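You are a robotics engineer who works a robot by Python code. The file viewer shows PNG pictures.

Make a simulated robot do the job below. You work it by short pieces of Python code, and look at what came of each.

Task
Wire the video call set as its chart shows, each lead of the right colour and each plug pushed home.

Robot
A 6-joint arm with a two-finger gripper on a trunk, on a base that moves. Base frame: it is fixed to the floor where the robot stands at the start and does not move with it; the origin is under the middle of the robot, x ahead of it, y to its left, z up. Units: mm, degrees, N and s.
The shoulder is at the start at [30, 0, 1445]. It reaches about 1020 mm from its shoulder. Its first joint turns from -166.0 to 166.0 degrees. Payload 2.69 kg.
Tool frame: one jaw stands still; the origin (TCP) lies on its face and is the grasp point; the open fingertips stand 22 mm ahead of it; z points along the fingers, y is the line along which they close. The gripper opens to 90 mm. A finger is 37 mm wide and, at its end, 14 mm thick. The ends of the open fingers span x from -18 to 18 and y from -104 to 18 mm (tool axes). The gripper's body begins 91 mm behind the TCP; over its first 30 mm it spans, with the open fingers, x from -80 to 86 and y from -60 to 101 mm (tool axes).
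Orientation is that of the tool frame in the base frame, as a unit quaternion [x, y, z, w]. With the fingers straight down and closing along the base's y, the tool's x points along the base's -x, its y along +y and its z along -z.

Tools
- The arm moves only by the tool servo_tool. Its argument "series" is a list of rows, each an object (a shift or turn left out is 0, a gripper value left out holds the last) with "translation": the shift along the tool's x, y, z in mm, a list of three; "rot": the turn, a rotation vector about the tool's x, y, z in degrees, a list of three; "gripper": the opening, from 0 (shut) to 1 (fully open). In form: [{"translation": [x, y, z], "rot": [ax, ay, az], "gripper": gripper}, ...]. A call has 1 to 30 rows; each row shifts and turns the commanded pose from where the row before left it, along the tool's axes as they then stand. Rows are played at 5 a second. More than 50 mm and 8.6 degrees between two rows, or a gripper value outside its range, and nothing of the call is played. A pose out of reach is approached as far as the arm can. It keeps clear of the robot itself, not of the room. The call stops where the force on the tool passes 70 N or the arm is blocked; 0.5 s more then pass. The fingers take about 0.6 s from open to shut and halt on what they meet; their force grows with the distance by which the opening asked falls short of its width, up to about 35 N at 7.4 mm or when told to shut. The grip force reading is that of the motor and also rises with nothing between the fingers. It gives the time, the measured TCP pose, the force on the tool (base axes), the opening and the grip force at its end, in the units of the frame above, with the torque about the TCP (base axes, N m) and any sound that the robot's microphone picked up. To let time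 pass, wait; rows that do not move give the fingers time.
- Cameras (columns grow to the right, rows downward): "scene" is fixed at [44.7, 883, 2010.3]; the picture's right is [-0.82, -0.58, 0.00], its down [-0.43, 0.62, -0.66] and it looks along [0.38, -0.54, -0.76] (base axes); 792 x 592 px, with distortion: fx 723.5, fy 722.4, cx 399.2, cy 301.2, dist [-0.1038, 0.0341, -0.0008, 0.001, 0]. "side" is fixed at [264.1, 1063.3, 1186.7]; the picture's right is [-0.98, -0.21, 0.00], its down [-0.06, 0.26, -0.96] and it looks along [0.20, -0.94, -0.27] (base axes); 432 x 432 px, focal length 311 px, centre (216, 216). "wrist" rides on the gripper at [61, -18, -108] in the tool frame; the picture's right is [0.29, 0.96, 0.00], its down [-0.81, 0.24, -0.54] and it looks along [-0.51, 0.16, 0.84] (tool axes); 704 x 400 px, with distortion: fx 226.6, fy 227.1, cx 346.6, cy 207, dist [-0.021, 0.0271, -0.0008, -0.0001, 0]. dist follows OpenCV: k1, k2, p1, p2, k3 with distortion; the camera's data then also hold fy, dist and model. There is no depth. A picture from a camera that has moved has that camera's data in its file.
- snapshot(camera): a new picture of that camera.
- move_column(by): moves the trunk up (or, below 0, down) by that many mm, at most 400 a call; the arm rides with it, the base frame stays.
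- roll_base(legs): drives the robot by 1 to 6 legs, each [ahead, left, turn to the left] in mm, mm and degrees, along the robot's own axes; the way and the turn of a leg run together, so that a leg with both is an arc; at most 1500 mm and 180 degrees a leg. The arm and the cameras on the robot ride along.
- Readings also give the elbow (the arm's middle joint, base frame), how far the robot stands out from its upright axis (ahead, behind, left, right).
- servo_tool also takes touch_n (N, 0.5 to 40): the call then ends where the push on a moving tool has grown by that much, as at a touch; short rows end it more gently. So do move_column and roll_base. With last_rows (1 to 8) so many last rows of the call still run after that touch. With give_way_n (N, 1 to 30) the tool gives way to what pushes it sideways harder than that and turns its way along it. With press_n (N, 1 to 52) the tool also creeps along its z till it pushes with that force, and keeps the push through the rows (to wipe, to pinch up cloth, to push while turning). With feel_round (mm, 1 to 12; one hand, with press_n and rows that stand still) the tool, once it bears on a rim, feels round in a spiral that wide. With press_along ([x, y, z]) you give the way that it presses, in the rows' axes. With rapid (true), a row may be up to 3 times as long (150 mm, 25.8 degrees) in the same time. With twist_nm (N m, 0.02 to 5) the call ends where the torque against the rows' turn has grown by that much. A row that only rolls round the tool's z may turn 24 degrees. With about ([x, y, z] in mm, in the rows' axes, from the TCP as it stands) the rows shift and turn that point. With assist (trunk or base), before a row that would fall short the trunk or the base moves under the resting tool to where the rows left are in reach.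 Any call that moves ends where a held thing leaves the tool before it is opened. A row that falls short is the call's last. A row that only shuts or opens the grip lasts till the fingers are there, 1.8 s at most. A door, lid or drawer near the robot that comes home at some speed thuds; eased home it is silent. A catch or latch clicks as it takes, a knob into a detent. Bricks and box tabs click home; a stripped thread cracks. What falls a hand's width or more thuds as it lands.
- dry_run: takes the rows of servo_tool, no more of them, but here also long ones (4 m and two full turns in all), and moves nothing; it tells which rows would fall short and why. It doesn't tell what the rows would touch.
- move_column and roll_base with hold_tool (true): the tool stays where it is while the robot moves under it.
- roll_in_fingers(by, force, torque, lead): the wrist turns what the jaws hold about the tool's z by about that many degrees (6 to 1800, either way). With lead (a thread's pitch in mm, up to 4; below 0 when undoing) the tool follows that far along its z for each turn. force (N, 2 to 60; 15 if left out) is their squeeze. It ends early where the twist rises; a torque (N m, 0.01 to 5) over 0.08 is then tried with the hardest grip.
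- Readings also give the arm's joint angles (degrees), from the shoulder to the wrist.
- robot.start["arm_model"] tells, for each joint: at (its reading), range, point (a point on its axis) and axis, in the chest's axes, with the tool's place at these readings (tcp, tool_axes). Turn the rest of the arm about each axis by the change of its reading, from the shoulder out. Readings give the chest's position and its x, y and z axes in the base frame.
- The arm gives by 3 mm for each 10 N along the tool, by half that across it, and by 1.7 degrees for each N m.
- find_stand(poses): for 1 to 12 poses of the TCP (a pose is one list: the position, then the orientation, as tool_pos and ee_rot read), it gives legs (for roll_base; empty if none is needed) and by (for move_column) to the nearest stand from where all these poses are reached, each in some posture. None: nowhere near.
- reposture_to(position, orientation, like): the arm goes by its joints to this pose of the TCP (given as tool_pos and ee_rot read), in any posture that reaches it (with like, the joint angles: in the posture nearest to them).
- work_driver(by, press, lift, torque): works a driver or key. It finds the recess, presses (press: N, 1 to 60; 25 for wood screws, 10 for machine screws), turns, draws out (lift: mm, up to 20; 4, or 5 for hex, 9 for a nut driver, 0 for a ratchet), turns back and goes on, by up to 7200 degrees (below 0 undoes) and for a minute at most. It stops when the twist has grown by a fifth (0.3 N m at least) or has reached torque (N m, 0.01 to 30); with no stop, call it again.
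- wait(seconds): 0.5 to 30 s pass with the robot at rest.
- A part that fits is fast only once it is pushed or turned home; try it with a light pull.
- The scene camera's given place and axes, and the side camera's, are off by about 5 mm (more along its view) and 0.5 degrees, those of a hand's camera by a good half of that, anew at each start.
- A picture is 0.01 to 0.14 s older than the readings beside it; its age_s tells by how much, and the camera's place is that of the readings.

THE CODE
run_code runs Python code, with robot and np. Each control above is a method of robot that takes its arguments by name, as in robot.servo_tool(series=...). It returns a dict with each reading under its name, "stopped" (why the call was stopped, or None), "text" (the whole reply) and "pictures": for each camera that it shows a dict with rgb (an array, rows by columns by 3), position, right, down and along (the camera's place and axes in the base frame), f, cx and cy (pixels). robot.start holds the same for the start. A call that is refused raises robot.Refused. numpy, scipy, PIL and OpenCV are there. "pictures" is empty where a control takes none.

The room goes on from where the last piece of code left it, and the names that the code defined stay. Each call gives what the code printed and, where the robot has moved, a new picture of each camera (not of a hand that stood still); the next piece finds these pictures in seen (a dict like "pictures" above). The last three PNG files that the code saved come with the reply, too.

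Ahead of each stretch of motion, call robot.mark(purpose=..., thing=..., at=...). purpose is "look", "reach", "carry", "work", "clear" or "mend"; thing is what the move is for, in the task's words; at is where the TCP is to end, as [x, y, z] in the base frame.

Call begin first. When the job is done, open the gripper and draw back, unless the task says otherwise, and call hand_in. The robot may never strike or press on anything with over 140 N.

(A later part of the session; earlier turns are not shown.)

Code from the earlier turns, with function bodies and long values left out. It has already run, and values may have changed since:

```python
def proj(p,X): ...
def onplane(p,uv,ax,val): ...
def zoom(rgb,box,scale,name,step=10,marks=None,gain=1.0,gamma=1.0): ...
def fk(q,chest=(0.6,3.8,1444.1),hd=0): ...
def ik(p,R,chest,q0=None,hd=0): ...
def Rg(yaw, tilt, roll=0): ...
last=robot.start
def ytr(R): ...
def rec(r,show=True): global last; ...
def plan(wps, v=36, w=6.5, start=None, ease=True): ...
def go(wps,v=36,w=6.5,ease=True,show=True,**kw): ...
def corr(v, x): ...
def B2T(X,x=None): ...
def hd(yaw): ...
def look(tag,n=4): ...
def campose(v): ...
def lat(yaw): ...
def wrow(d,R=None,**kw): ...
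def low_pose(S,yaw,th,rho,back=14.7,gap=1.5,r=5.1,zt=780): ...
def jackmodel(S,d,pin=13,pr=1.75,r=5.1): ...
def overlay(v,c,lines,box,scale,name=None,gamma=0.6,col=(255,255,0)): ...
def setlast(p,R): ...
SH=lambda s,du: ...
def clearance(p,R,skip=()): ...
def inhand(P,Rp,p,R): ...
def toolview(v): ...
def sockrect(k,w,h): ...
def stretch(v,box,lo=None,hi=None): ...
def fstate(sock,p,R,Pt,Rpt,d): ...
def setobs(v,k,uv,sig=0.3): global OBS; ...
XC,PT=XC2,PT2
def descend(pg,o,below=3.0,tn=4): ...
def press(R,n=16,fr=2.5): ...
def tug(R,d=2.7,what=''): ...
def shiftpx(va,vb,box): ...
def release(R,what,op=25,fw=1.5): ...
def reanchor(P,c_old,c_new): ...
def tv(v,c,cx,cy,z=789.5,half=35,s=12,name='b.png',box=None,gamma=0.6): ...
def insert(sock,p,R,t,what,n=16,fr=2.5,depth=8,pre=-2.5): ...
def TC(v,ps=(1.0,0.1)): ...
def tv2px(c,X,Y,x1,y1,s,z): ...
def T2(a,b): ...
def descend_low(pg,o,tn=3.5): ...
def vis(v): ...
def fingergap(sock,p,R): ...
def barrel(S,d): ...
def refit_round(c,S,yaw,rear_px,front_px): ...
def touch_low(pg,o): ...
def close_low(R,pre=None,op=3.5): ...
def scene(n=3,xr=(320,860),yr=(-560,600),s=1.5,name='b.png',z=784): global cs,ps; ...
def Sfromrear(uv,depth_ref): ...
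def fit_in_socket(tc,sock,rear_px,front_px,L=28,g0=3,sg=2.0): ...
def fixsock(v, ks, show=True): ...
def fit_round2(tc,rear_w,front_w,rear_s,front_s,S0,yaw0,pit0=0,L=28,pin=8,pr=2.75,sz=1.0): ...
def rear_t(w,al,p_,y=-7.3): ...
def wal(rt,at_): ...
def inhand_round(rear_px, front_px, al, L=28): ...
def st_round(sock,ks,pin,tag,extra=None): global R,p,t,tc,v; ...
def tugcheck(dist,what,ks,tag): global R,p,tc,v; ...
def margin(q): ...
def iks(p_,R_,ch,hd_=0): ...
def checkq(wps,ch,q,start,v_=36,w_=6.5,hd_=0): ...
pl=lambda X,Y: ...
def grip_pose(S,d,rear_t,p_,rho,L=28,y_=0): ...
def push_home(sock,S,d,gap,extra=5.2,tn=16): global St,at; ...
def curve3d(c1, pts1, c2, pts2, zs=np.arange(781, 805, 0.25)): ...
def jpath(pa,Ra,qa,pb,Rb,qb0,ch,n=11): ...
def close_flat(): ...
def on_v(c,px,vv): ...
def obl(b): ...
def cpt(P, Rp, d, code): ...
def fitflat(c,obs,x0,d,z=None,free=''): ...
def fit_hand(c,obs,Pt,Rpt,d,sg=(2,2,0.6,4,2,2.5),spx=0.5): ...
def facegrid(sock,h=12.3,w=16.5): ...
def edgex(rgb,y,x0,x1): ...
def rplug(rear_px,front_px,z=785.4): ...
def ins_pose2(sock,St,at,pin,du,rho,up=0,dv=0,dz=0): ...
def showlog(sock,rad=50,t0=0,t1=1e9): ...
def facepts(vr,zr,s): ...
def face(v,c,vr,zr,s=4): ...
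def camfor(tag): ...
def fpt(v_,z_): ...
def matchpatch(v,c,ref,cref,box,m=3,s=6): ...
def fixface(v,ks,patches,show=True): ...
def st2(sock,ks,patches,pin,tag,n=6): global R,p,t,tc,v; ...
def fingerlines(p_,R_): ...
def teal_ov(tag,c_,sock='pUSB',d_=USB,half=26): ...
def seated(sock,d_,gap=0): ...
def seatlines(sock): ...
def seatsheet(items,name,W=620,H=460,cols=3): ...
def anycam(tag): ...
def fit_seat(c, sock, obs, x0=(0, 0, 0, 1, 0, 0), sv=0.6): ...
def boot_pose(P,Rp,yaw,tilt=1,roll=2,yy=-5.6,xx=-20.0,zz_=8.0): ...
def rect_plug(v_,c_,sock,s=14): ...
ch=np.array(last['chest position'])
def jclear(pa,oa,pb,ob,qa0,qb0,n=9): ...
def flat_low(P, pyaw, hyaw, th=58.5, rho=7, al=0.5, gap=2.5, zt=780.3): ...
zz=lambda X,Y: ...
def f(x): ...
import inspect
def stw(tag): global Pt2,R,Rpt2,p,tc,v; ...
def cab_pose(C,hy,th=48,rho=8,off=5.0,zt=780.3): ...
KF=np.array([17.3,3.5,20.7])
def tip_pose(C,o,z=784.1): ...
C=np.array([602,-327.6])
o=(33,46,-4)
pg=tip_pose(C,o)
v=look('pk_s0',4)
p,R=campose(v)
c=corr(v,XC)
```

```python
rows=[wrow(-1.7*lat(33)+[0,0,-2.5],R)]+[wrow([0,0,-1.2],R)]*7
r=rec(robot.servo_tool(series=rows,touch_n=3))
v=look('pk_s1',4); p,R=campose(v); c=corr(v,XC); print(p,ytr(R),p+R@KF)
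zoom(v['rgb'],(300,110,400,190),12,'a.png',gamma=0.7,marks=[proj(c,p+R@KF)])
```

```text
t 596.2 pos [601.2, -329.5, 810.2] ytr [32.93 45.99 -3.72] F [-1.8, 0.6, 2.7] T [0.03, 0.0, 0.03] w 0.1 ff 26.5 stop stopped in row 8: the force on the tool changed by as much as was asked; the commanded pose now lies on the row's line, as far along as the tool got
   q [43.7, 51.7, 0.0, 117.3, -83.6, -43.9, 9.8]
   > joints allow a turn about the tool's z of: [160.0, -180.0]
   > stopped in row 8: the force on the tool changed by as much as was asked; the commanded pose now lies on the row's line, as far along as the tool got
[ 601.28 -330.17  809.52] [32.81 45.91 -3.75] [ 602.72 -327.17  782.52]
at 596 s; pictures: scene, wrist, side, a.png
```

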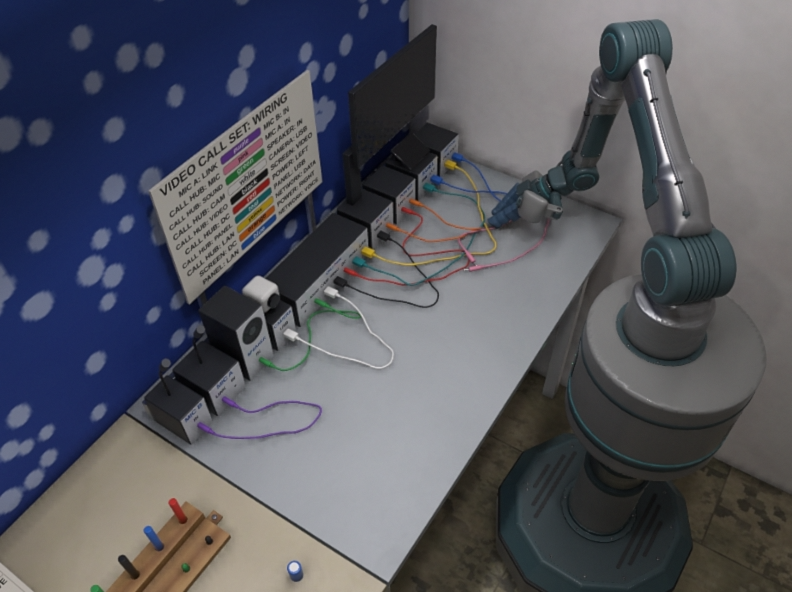

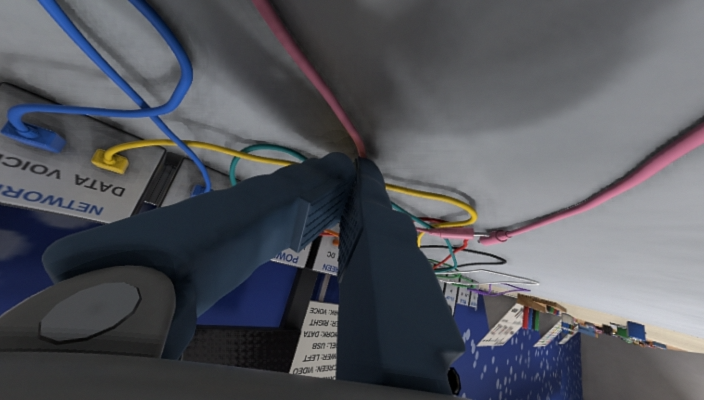

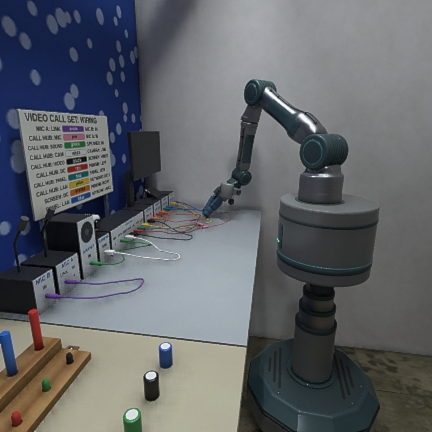

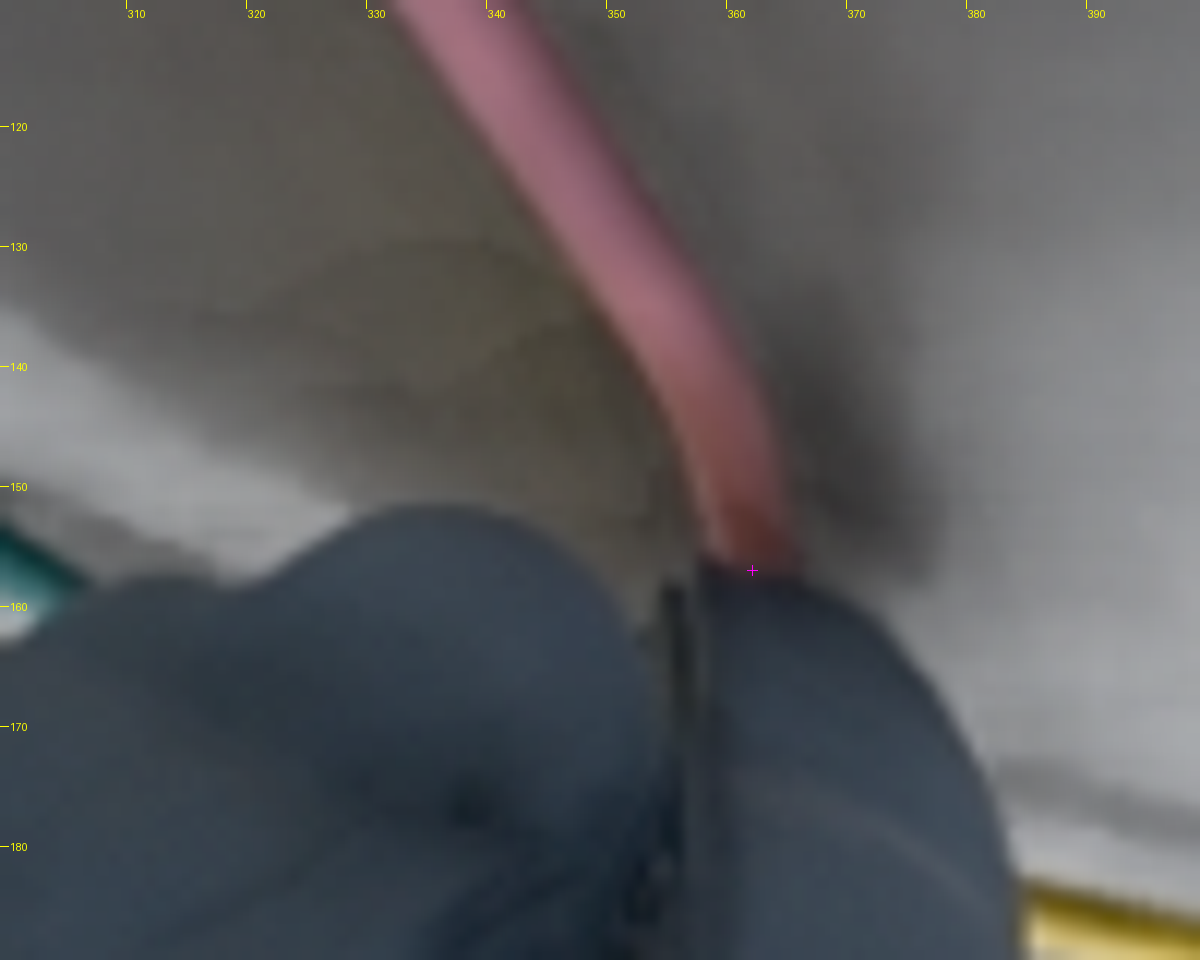

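```python
def slide(p,R,wpsK,v_=5,w_=2,pn=4.5):
    # wpsK: [(xy of the fingertip, ytr)] ; height kept by the press
    z=(p+R@KF)[2]; setlast(p,R)
    wps=[(tip_pose(np.array(C_,float),o_,z),o_) for C_,o_ in wpsK]
    robot.mark(purpose='work',thing='slide the pink lead out from under the other leads',at=wps[-1][0].tolist())
    rows,Q=plan(wps,v_,w_,ease=False)
    return rec(robot.servo_tool(series=rows,press_n=pn,press_along=(R.T@np.array([0,0,-1.])).tolist()))
K0=(p+R@KF)[:2]
r=slide(p,R,[(K0+42*hd(234)[:2],(26,45.9,-3.8))])
v=look('pk_s2',4); p,R=campose(v); c=corr(v,XC); print(p,ytr(R),p+R@KF,clearance(p,R))
zoom(v['rgb'],(280,90,520,250),5,'a.png',gamma=0.7,marks=[proj(c,p+R@KF)])
scene(6,(500,800),(-450,-150),3.5)
```

```text
t 598.5 pos [579.2, -363.7, 809.7] ytr [26.61 46.13 -3.73] F [1.1, 2.9, 4.8] T [0.09, -0.05, 0.01] w 0.1 ff 26.7 stop None
   q [48.2, 51.4, 0.0, 119.1, -80.1, -44.0, 7.5]
   > joints allow a turn about the tool's z of: [160.0, -180.0]
[ 578.12 -365.05  809.82] [26.54 46.07 -3.88] [ 579.97 -362.25  782.82] [(np.float64(35.8), 'finger', 'table'), (np.float64(43.7), 'wrist', 'wall'), (np.float64(47.6), 'cam', 'table')]
at 599 s; pictures: scene, wrist, side, a.png, b.png
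```

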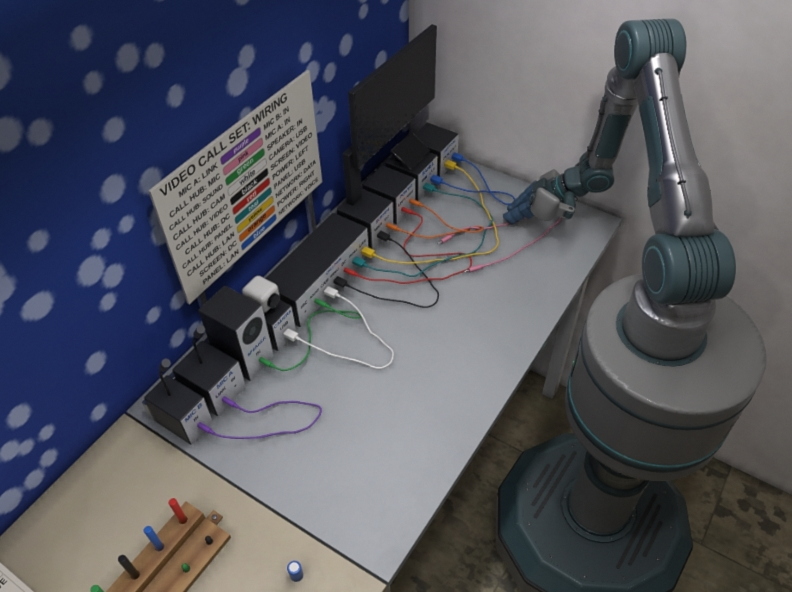

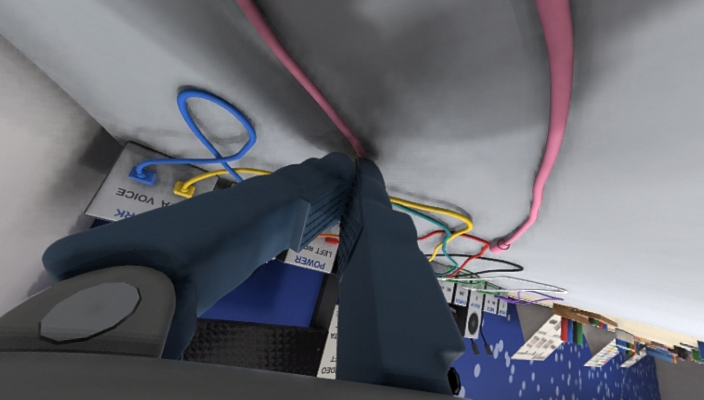

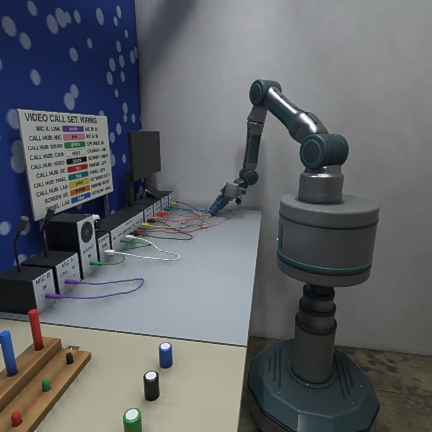

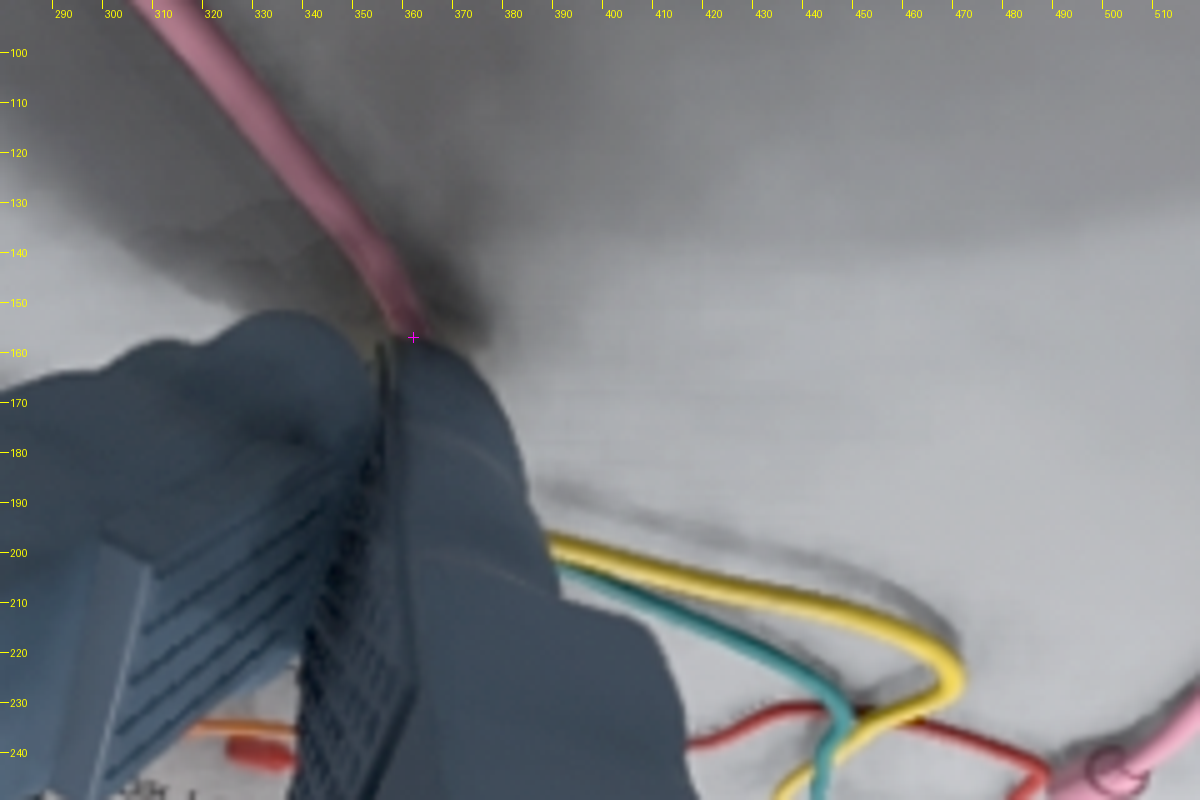

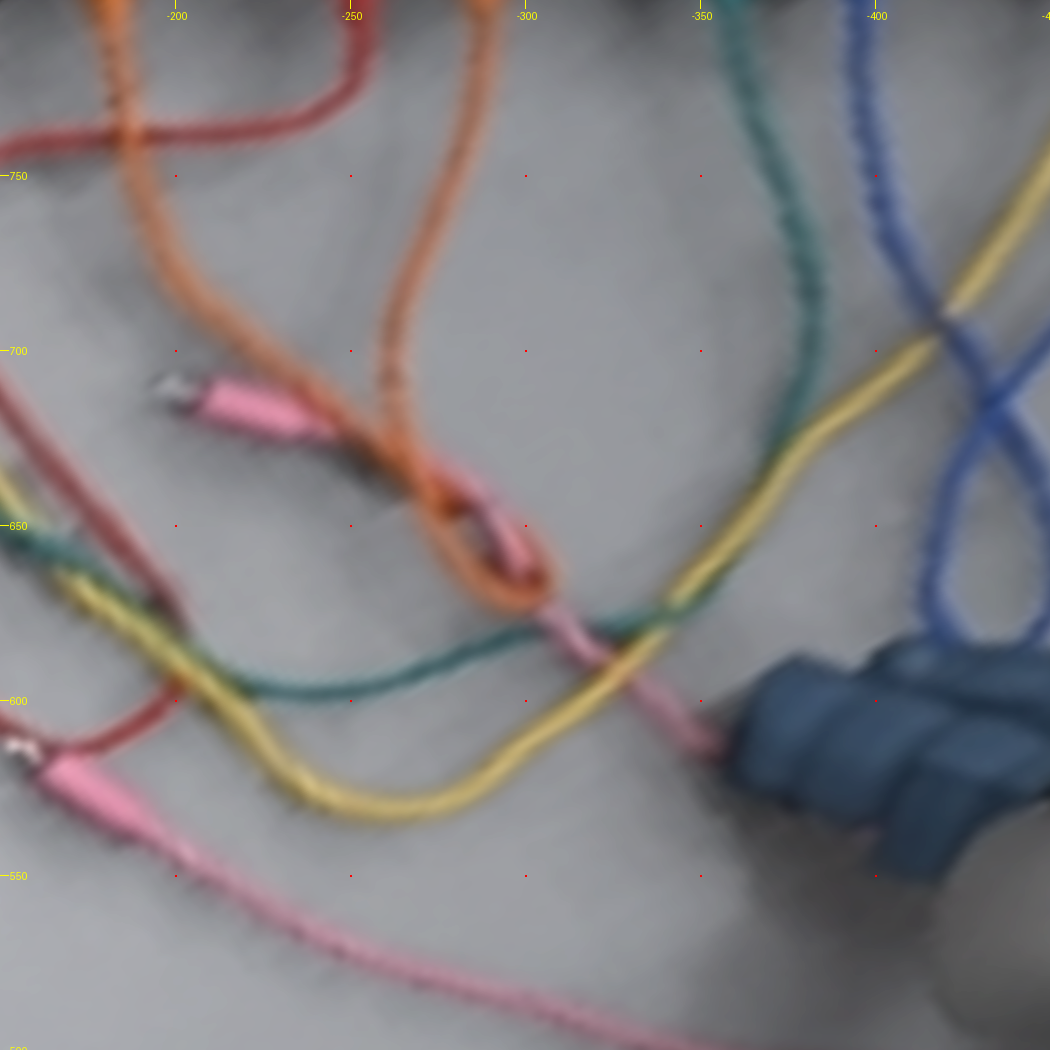

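```python
K0=(p+R@KF)[:2]
r=slide(p,R,[(K0+50*hd(226)[:2],(18,46,-3.8))])
v=look('pk_s3',4); p,R=campose(v); c=corr(v,XC); print(p,ytr(R),p+R@KF,clearance(p,R))
zoom(v['rgb'],(280,90,520,250),5,'a.png',gamma=0.7,marks=[proj(c,p+R@KF)])
scene(6,(500,800),(-450,-150),3.5)
```

```text
t 601.4 pos [542.8, -399.2, 810.4] ytr [18.01 45.97 -3.54] F [0.7, 1.4, 5.5] T [0.07, -0.02, -0.03] w 0.1 ff 26.5 stop None
   q [53.6, 50.7, 0.0, 122.2, -74.7, -44.0, 4.3]
   > joints allow a turn about the tool's z of: [170.0, -170.0]
[ 543.05 -399.62  809.47] [17.81 46.05 -3.57] [ 545.25 -396.99  782.49] [(np.float64(35.6), 'finger', 'table'), (np.float64(38.8), 'wrist', 'wall'), (np.float64(47.2), 'cam', 'table')]
at 602 s; pictures: scene, wrist, side, a.png, b.png
```

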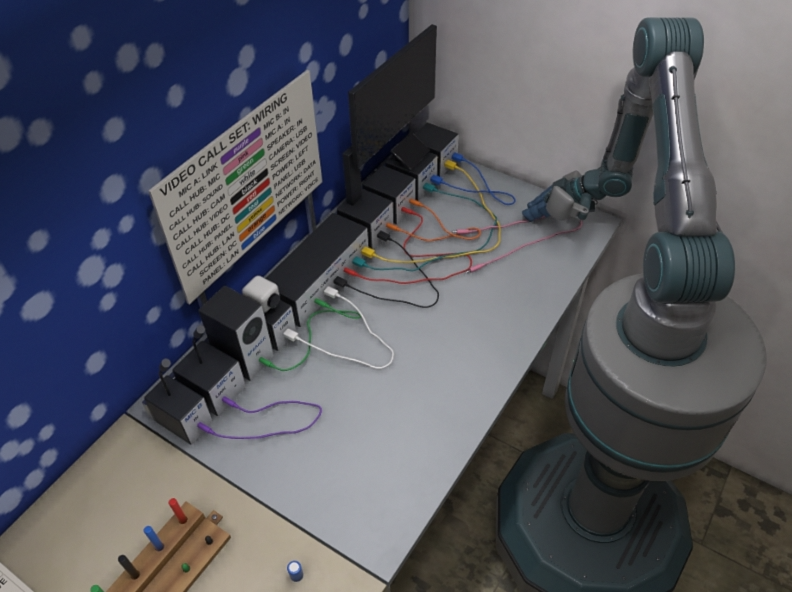

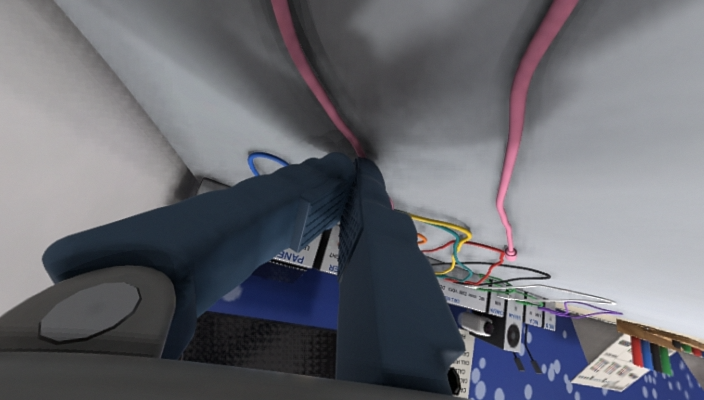

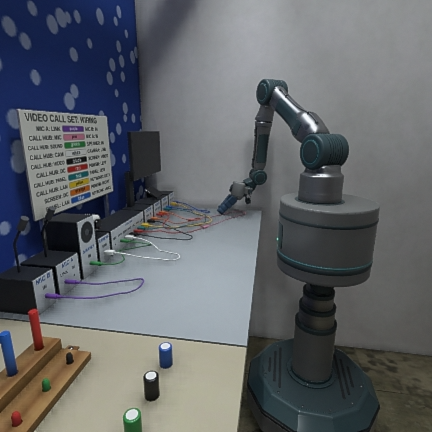

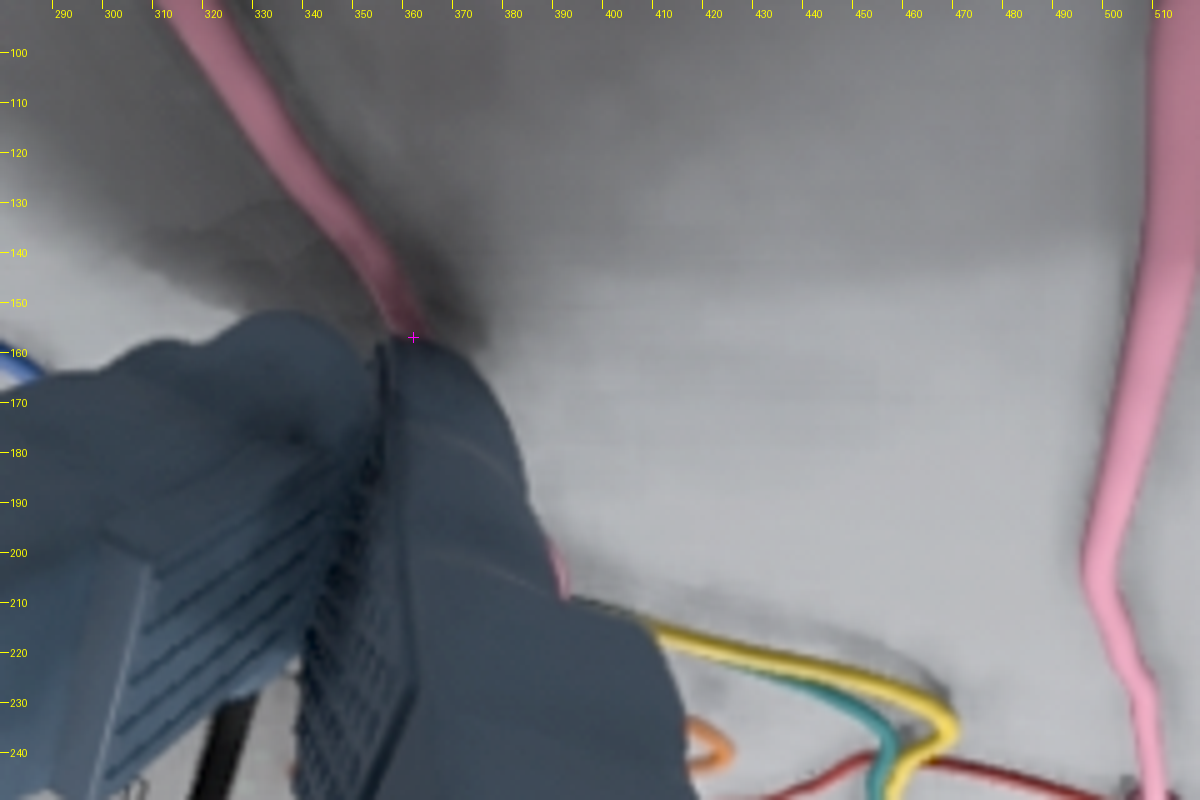

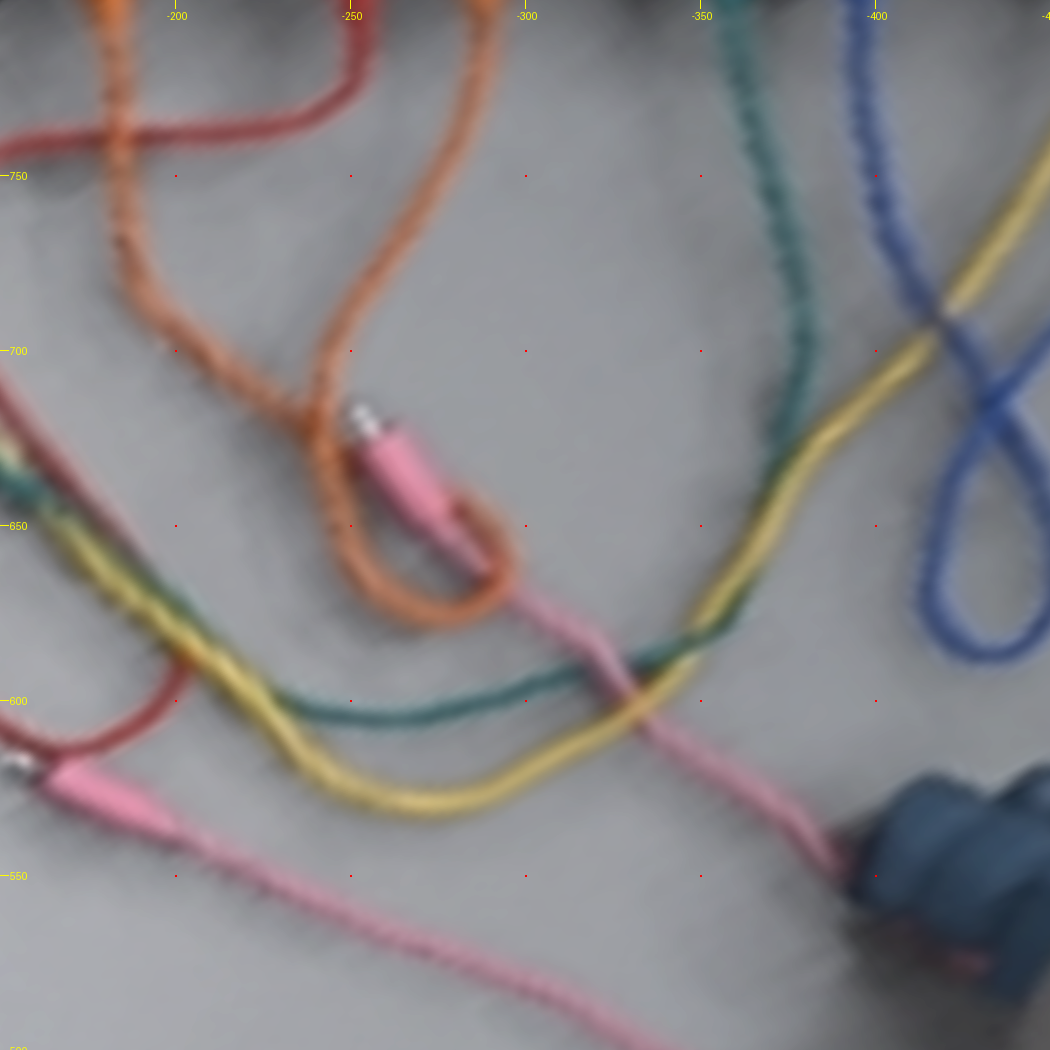

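```python
K0=(p+R@KF)[:2]
K1=K0+30*hd(212)[:2]; K2=K1+36*hd(197)[:2]
print(K2,clearance(tip_pose(K2,(10,46,-3.8)),Rg(10,46,-3.8)))
r=slide(p,R,[(K1,(14,46,-3.8)),(K2,(10,46,-3.8))])
v=look('pk_s4',4); p,R=campose(v); c=corr(v,XC); print(p,ytr(R),p+R@KF,clearance(p,R))
zoom(v['rgb'],(280,90,520,250),5,'a.png',gamma=0.7,marks=[proj(c,p+R@KF)])
scene(6,(330,760),(-560,-130),2.5)
```

```text
[ 485.38 -423.42] [(np.float64(37.2), 'finger', 'table'), (np.float64(43.5), 'wrist', 'wall'), (np.float64(48.1), 'body', 'wall')]
t 604.8 pos [481.8, -426.7, 808.3] ytr [ 9.66 46.   -3.98] F [1.8, 0.6, 4.6] T [0.06, -0.05, 0.0] w 0.1 ff 26.5 stop None
   q [61.2, 49.8, 0.0, 127.8, -69.2, -45.3, -2.6]
   > joints allow a turn about the tool's z of: [170.0, -170.0]
[ 482.56 -426.21  808.95] [ 9.72 46.01 -4.03] [ 485.12 -424.14  781.94] [(np.float64(34.9), 'finger', 'table'), (np.float64(44.5), 'wrist', 'wall'), (np.float64(46.8), 'cam', 'table')]
at 605 s; pictures: scene, wrist, side, a.png, b.png
```

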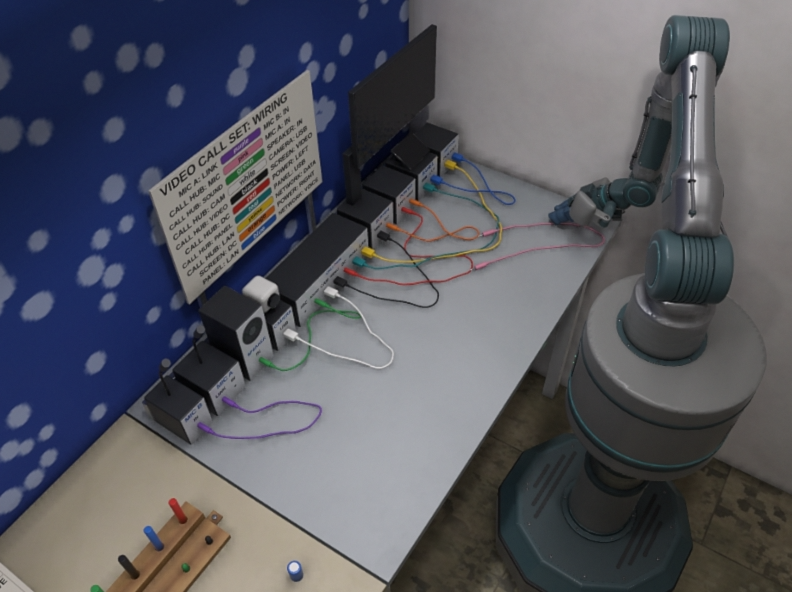

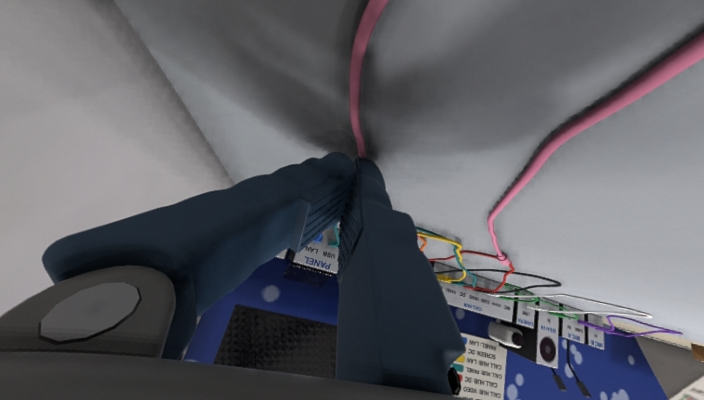

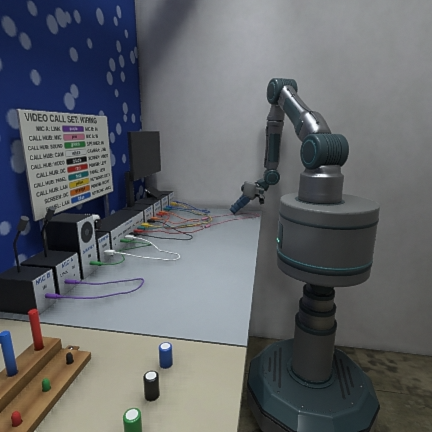

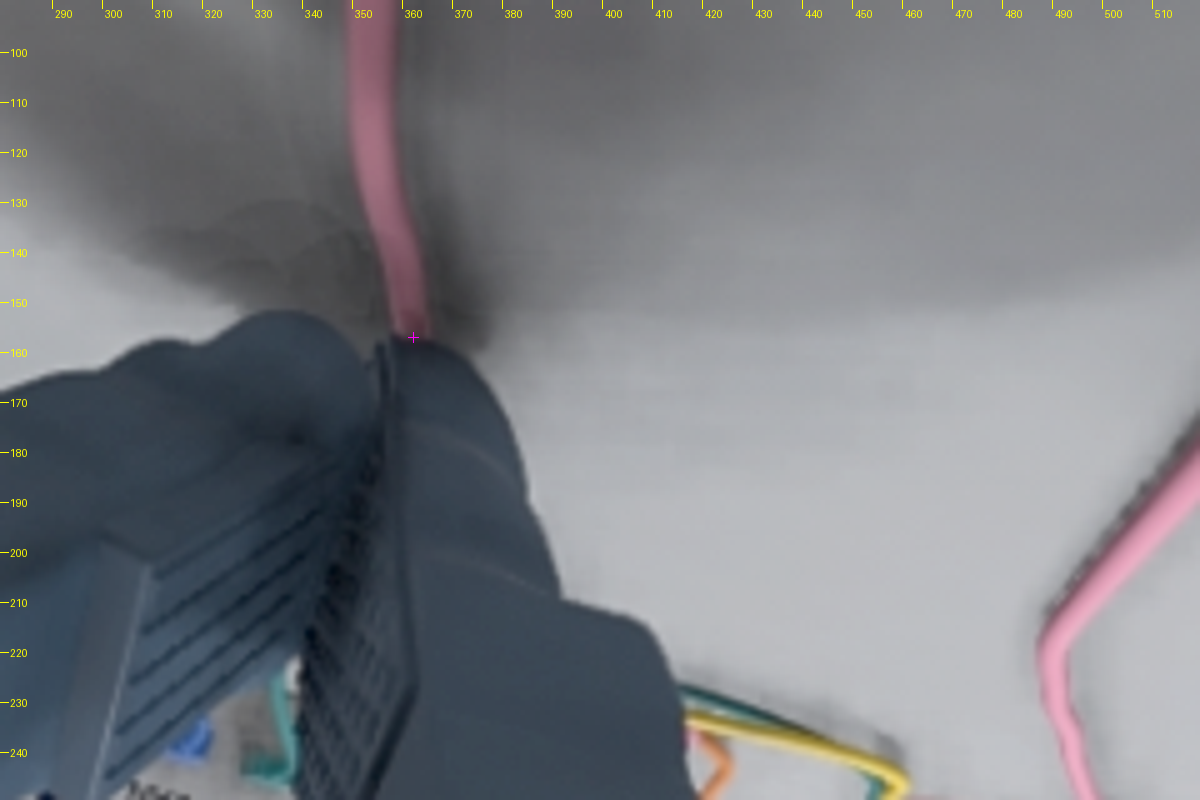

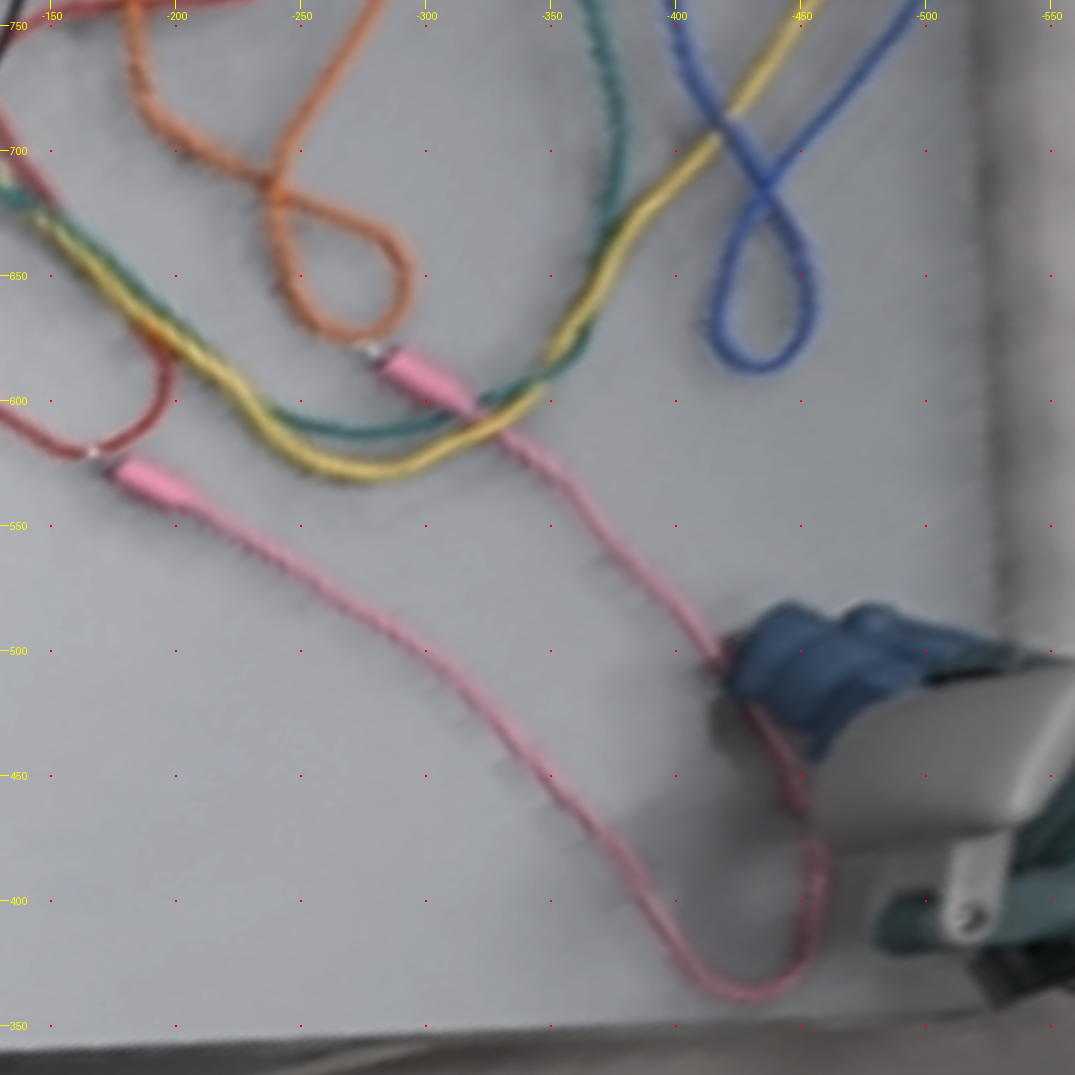

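```python
print(last['elbow'],B2T(np.array([last['elbow']])), last['chest position'])
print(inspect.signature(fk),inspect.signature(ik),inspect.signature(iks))
K0=(p+R@KF)[:2]
q0=np.array(last['joint angles'],float)
wK=[(np.array([447,-422.]),(5,46,-3.8)),(np.array([398,-402.]),(2,46,-3.8))]
wps=[(tip_pose(C_,o_,782.2),o_) for C_,o_ in wK]
qe=checkq(wps,ch,q0,(p,R),v_=15)
sh=np.array(last['chest position'])[:2]
e=np.array(last['elbow']); print(np.linalg.norm(e[:2]-sh), np.degrees(np.arctan2(*(e[:2]-sh)[::-1])))
```

```text
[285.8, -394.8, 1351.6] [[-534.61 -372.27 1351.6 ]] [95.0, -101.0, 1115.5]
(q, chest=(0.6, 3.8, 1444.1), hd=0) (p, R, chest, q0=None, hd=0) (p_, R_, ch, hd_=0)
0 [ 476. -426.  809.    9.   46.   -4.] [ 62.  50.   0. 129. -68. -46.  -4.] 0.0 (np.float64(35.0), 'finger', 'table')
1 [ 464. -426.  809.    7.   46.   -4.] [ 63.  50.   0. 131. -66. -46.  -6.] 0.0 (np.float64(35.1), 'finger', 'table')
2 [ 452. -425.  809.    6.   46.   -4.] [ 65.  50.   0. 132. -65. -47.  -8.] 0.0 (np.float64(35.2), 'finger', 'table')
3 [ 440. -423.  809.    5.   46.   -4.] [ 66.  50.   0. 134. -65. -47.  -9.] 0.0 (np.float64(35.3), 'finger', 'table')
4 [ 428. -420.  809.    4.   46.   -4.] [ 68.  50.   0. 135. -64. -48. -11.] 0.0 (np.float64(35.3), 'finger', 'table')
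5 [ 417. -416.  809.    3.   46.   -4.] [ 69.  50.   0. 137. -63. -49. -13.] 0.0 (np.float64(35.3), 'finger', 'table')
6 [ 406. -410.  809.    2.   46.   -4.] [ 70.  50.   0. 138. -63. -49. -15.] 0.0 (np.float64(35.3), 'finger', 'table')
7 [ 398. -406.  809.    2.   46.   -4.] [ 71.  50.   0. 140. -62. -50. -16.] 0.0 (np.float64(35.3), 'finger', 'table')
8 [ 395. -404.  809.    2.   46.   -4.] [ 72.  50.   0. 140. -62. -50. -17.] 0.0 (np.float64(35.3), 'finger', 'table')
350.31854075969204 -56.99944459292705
at 605 s; pictures: none, as the robot has not moved
```

```python
r=slide(p,R,wK)
v=look('pk_s5',4); p,R=campose(v); c=corr(v,XC); print(p,ytr(R),p+R@KF,clearance(p,R))
scene(6,(280,710),(-560,-130),2.5)
```

```text
t 609.5 pos [394.0, -405.0, 809.7] ytr [ 2.32 45.97 -4.22] F [0.8, -1.0, 4.2] T [-0.05, -0.05, -0.01] w 0.1 ff 26.5 stop None
   q [71.6, 49.2, 0.0, 139.8, -62.3, -49.9, -17.1]
   > joints allow a turn about the tool's z of: [190.0, -150.0]
[ 394.28 -402.84  809.45] [ 2.34 45.84 -4.22] [ 397.02 -401.21  782.43] [(np.float64(35.4), 'finger', 'table'), (np.float64(82.9), 'finger', 'wall'), (np.float64(85.6), 'body', 'table')]
at 610 s; pictures: scene, wrist, side, b.png
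```

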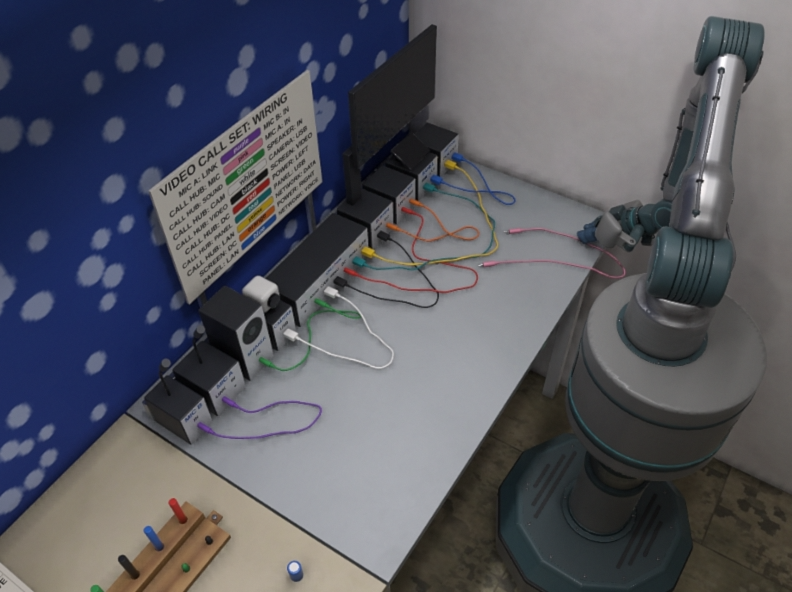

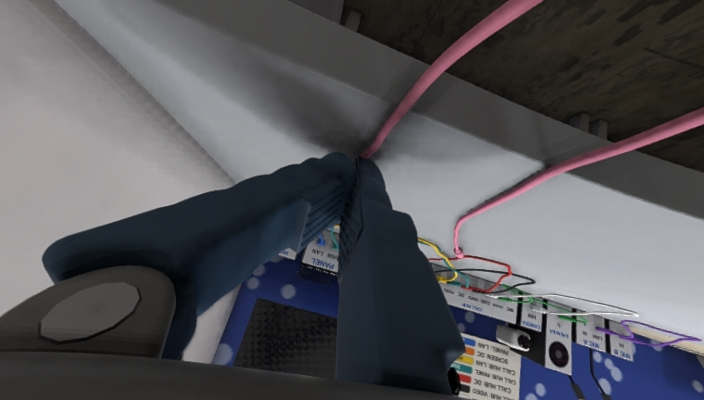

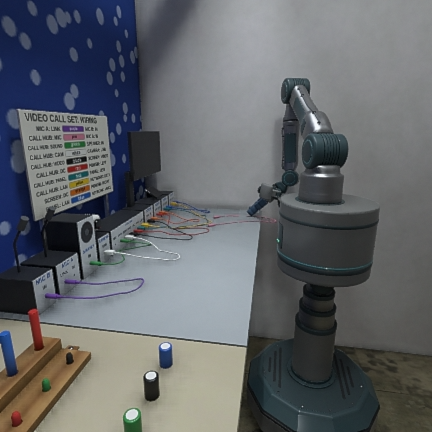

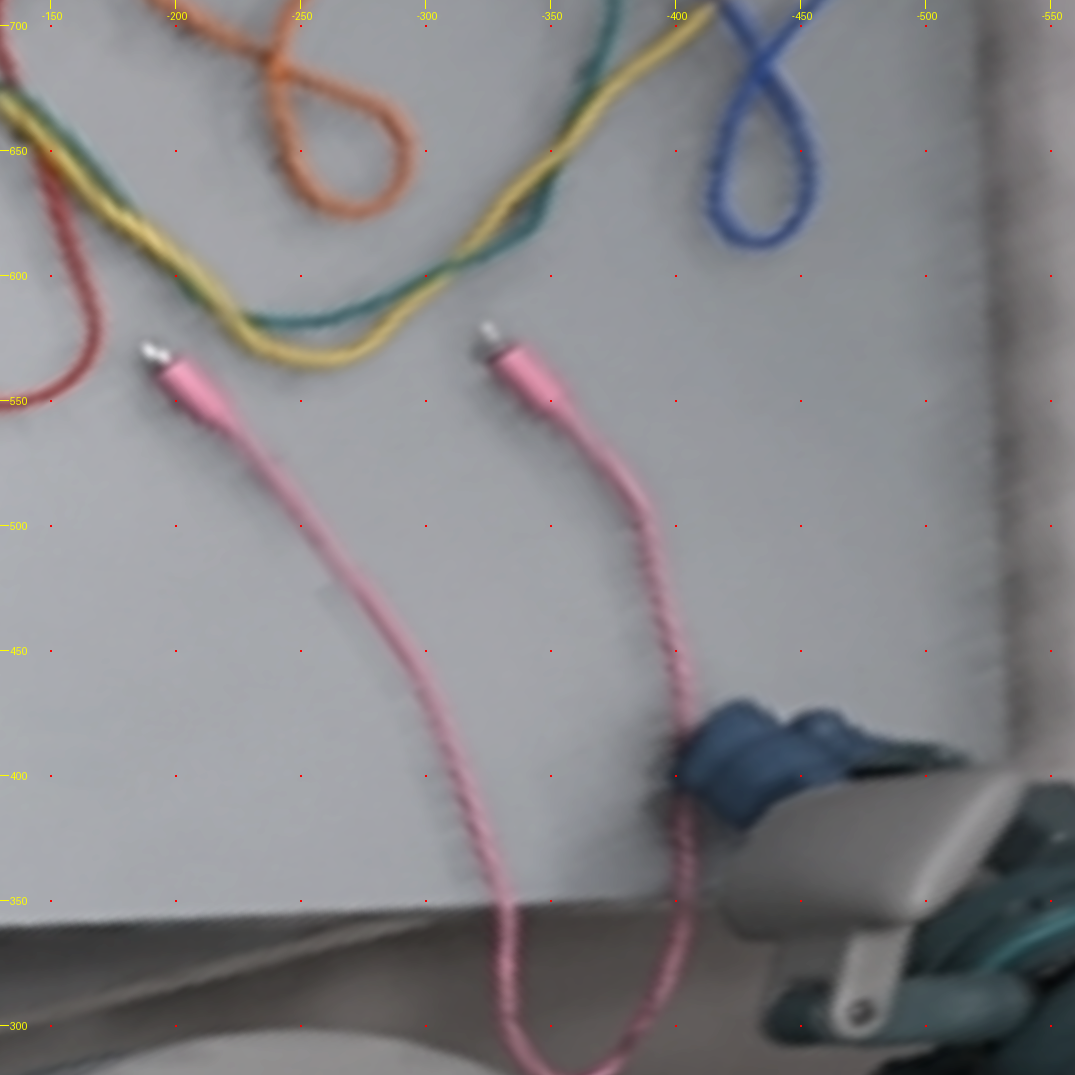

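```python
try:
    import dis
except: pass
scene(8,(510,600),(-255,-165),10)
def rplane(c_,X,Y,x1,y1,s,z):  # point of the rectified scene picture -> true place at height z
    P=np.array([x1-Y/s,y1-X/s,780.3]); return onplane(c_,proj(c_,P),2,z)
```

```text
(n=3, xr=(320, 860), yr=(-560, 600), s=1.5, name='b.png', z=784)
at 610 s; pictures: b.png
```

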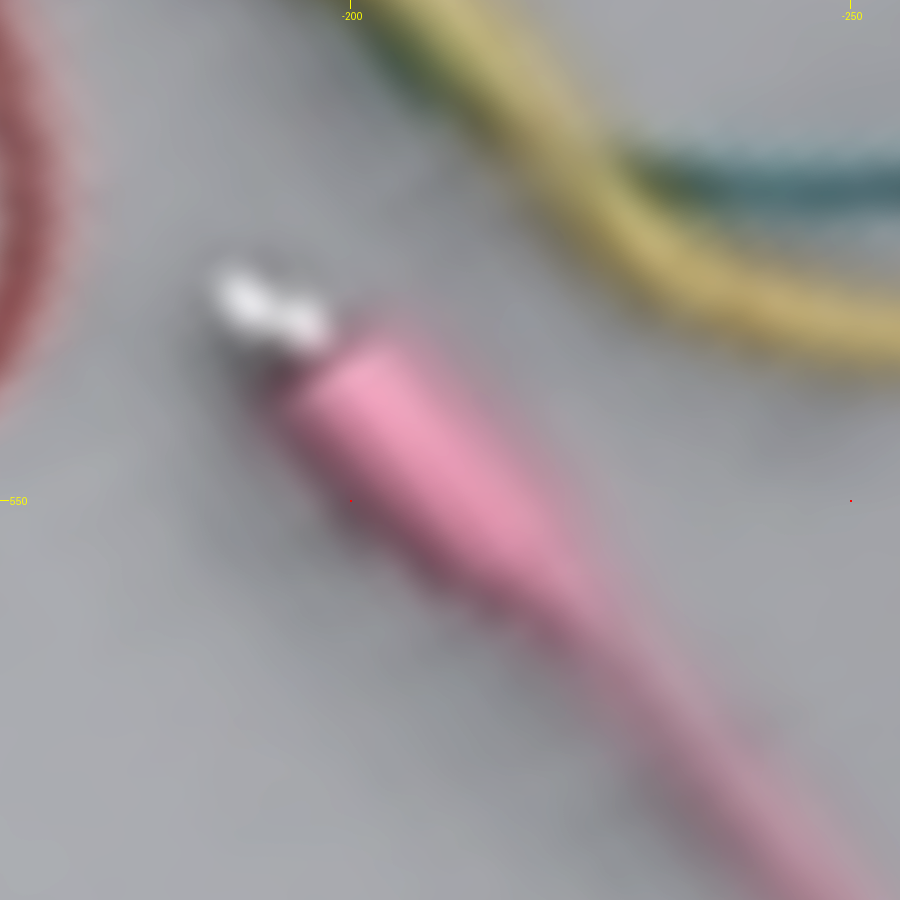

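```python
S=np.array([563.6,-196.3,785.4]); yaw=47
pg,Rl=low_pose(S,yaw,58.5,12,back=17.5,gap=2.8,zt=780.3); o=(yaw,58.5,12); print(pg,clearance(pg,Rl))
q0=np.array(last['joint angles'],float)
wps=[(p+[2,2,16],None),((470,-310,852),(20,51,3),16),(pg+[-14,-15,30],(44,57.5,11)),(pg+[0,0,16],o)]
qe=checkq(wps,ch,q0,(p,R))
```

```text
[ 542.96 -213.41  806.97] [(np.float64(9.2), 'cam', 'table'), (np.float64(13.6), 'finger', 'table'), (np.float64(41.0), 'body', 'table')]
0 [ 396. -401.  825.    2.   46.   -4.] [ 71.  47.   0. 141. -63. -49. -16.] 0.0 (np.float64(51.4), 'finger', 'table')
1 [ 415. -379.  840.    6.   47.   -3.] [ 68.  44.   0. 142. -65. -49. -12.] 0.0 (np.float64(66.1), 'finger', 'table')
2 [ 435. -355.  847.   10.   48.   -1.] [ 65.  44.   0. 142. -69. -50.  -8.] 0.0 (np.float64(72.8), 'finger', 'table')
3 [ 455. -330.  851.   16.   50.    1.] [ 61.  44.   0. 141. -74. -51.  -4.] 0.0 (np.float64(74.6), 'finger', 'table')
4 [ 473. -306.  852.   21.   51.    3.] [ 58.  45.   0. 139. -78. -52.  -1.] 0.0 (np.float64(72.6), 'finger', 'table')
5 [ 486. -287.  851.   26.   53.    5.] [ 55.  46.   0. 137. -83. -53.   3.] 0.0 (np.float64(68.6), 'finger', 'table')
6 [ 498. -270.  849.   32.   54.    7.] [ 53.  47.   0. 134. -88. -54.   7.] 0.0 (np.float64(63.5), 'finger', 'table')
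7 [ 510. -254.  845.   37.   56.    9.] [ 50.  49.   0. 131. -93. -56.  11.] 0.0 (np.float64(56.4), 'cam', 'table')
8 [ 524. -235.  839.   42.   57.   11.] [ 47.  51.   0. 127. -97. -58.  14.] 0.0 (np.float64(45.8), 'cam', 'table')
9 [ 538. -219.  829.   46.   58.   12.] [ 44.  54.   0. 124. -98. -59.  16.] 0.0 (np.float64(32.3), 'cam', 'table')
10 [ 543. -213.  823.   47.   58.   12.] [ 43.  55.   0. 123. -98. -59.  16.] 0.0 (np.float64(25.2), 'cam', 'table')
at 610 s; pictures: none, as the robot has not moved
```

```python
setlast(p,R); robot.mark(purpose='reach',thing='first pink plug',at=pg.tolist())
r=go(wps)
v=look('p2_pre',5); p,R=campose(v); c=corr(v,XC); print(p,ytr(R))
overlay(v,c,jackmodel(S,hd(yaw)),(305,105,385,165),15,'a.png',gamma=0.8)
scene(4,(280,710),(-560,-130),2)
```

```text
t 612.2 pos [541.5, -214.1, 822.4] ytr [47.03 58.38 12.41] F [0.1, 0.2, 0.2] T [-0.05, 0.0, -0.05] w 16.1 ff 0.1 stop None
   q [43.2, 54.7, 0.0, 122.9, -99.2, -59.6, 17.1]
   > joints allow a turn about the tool's z of: [150.0, -190.0]
   rows 11 err [-1.46 -0.69 -0.57] [ 0.03 -0.12  0.41]
[ 542.58 -214.95  823.37] [47.02 58.46 12.48]
at 612 s; pictures: scene, wrist, side, a.png, b.png
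```

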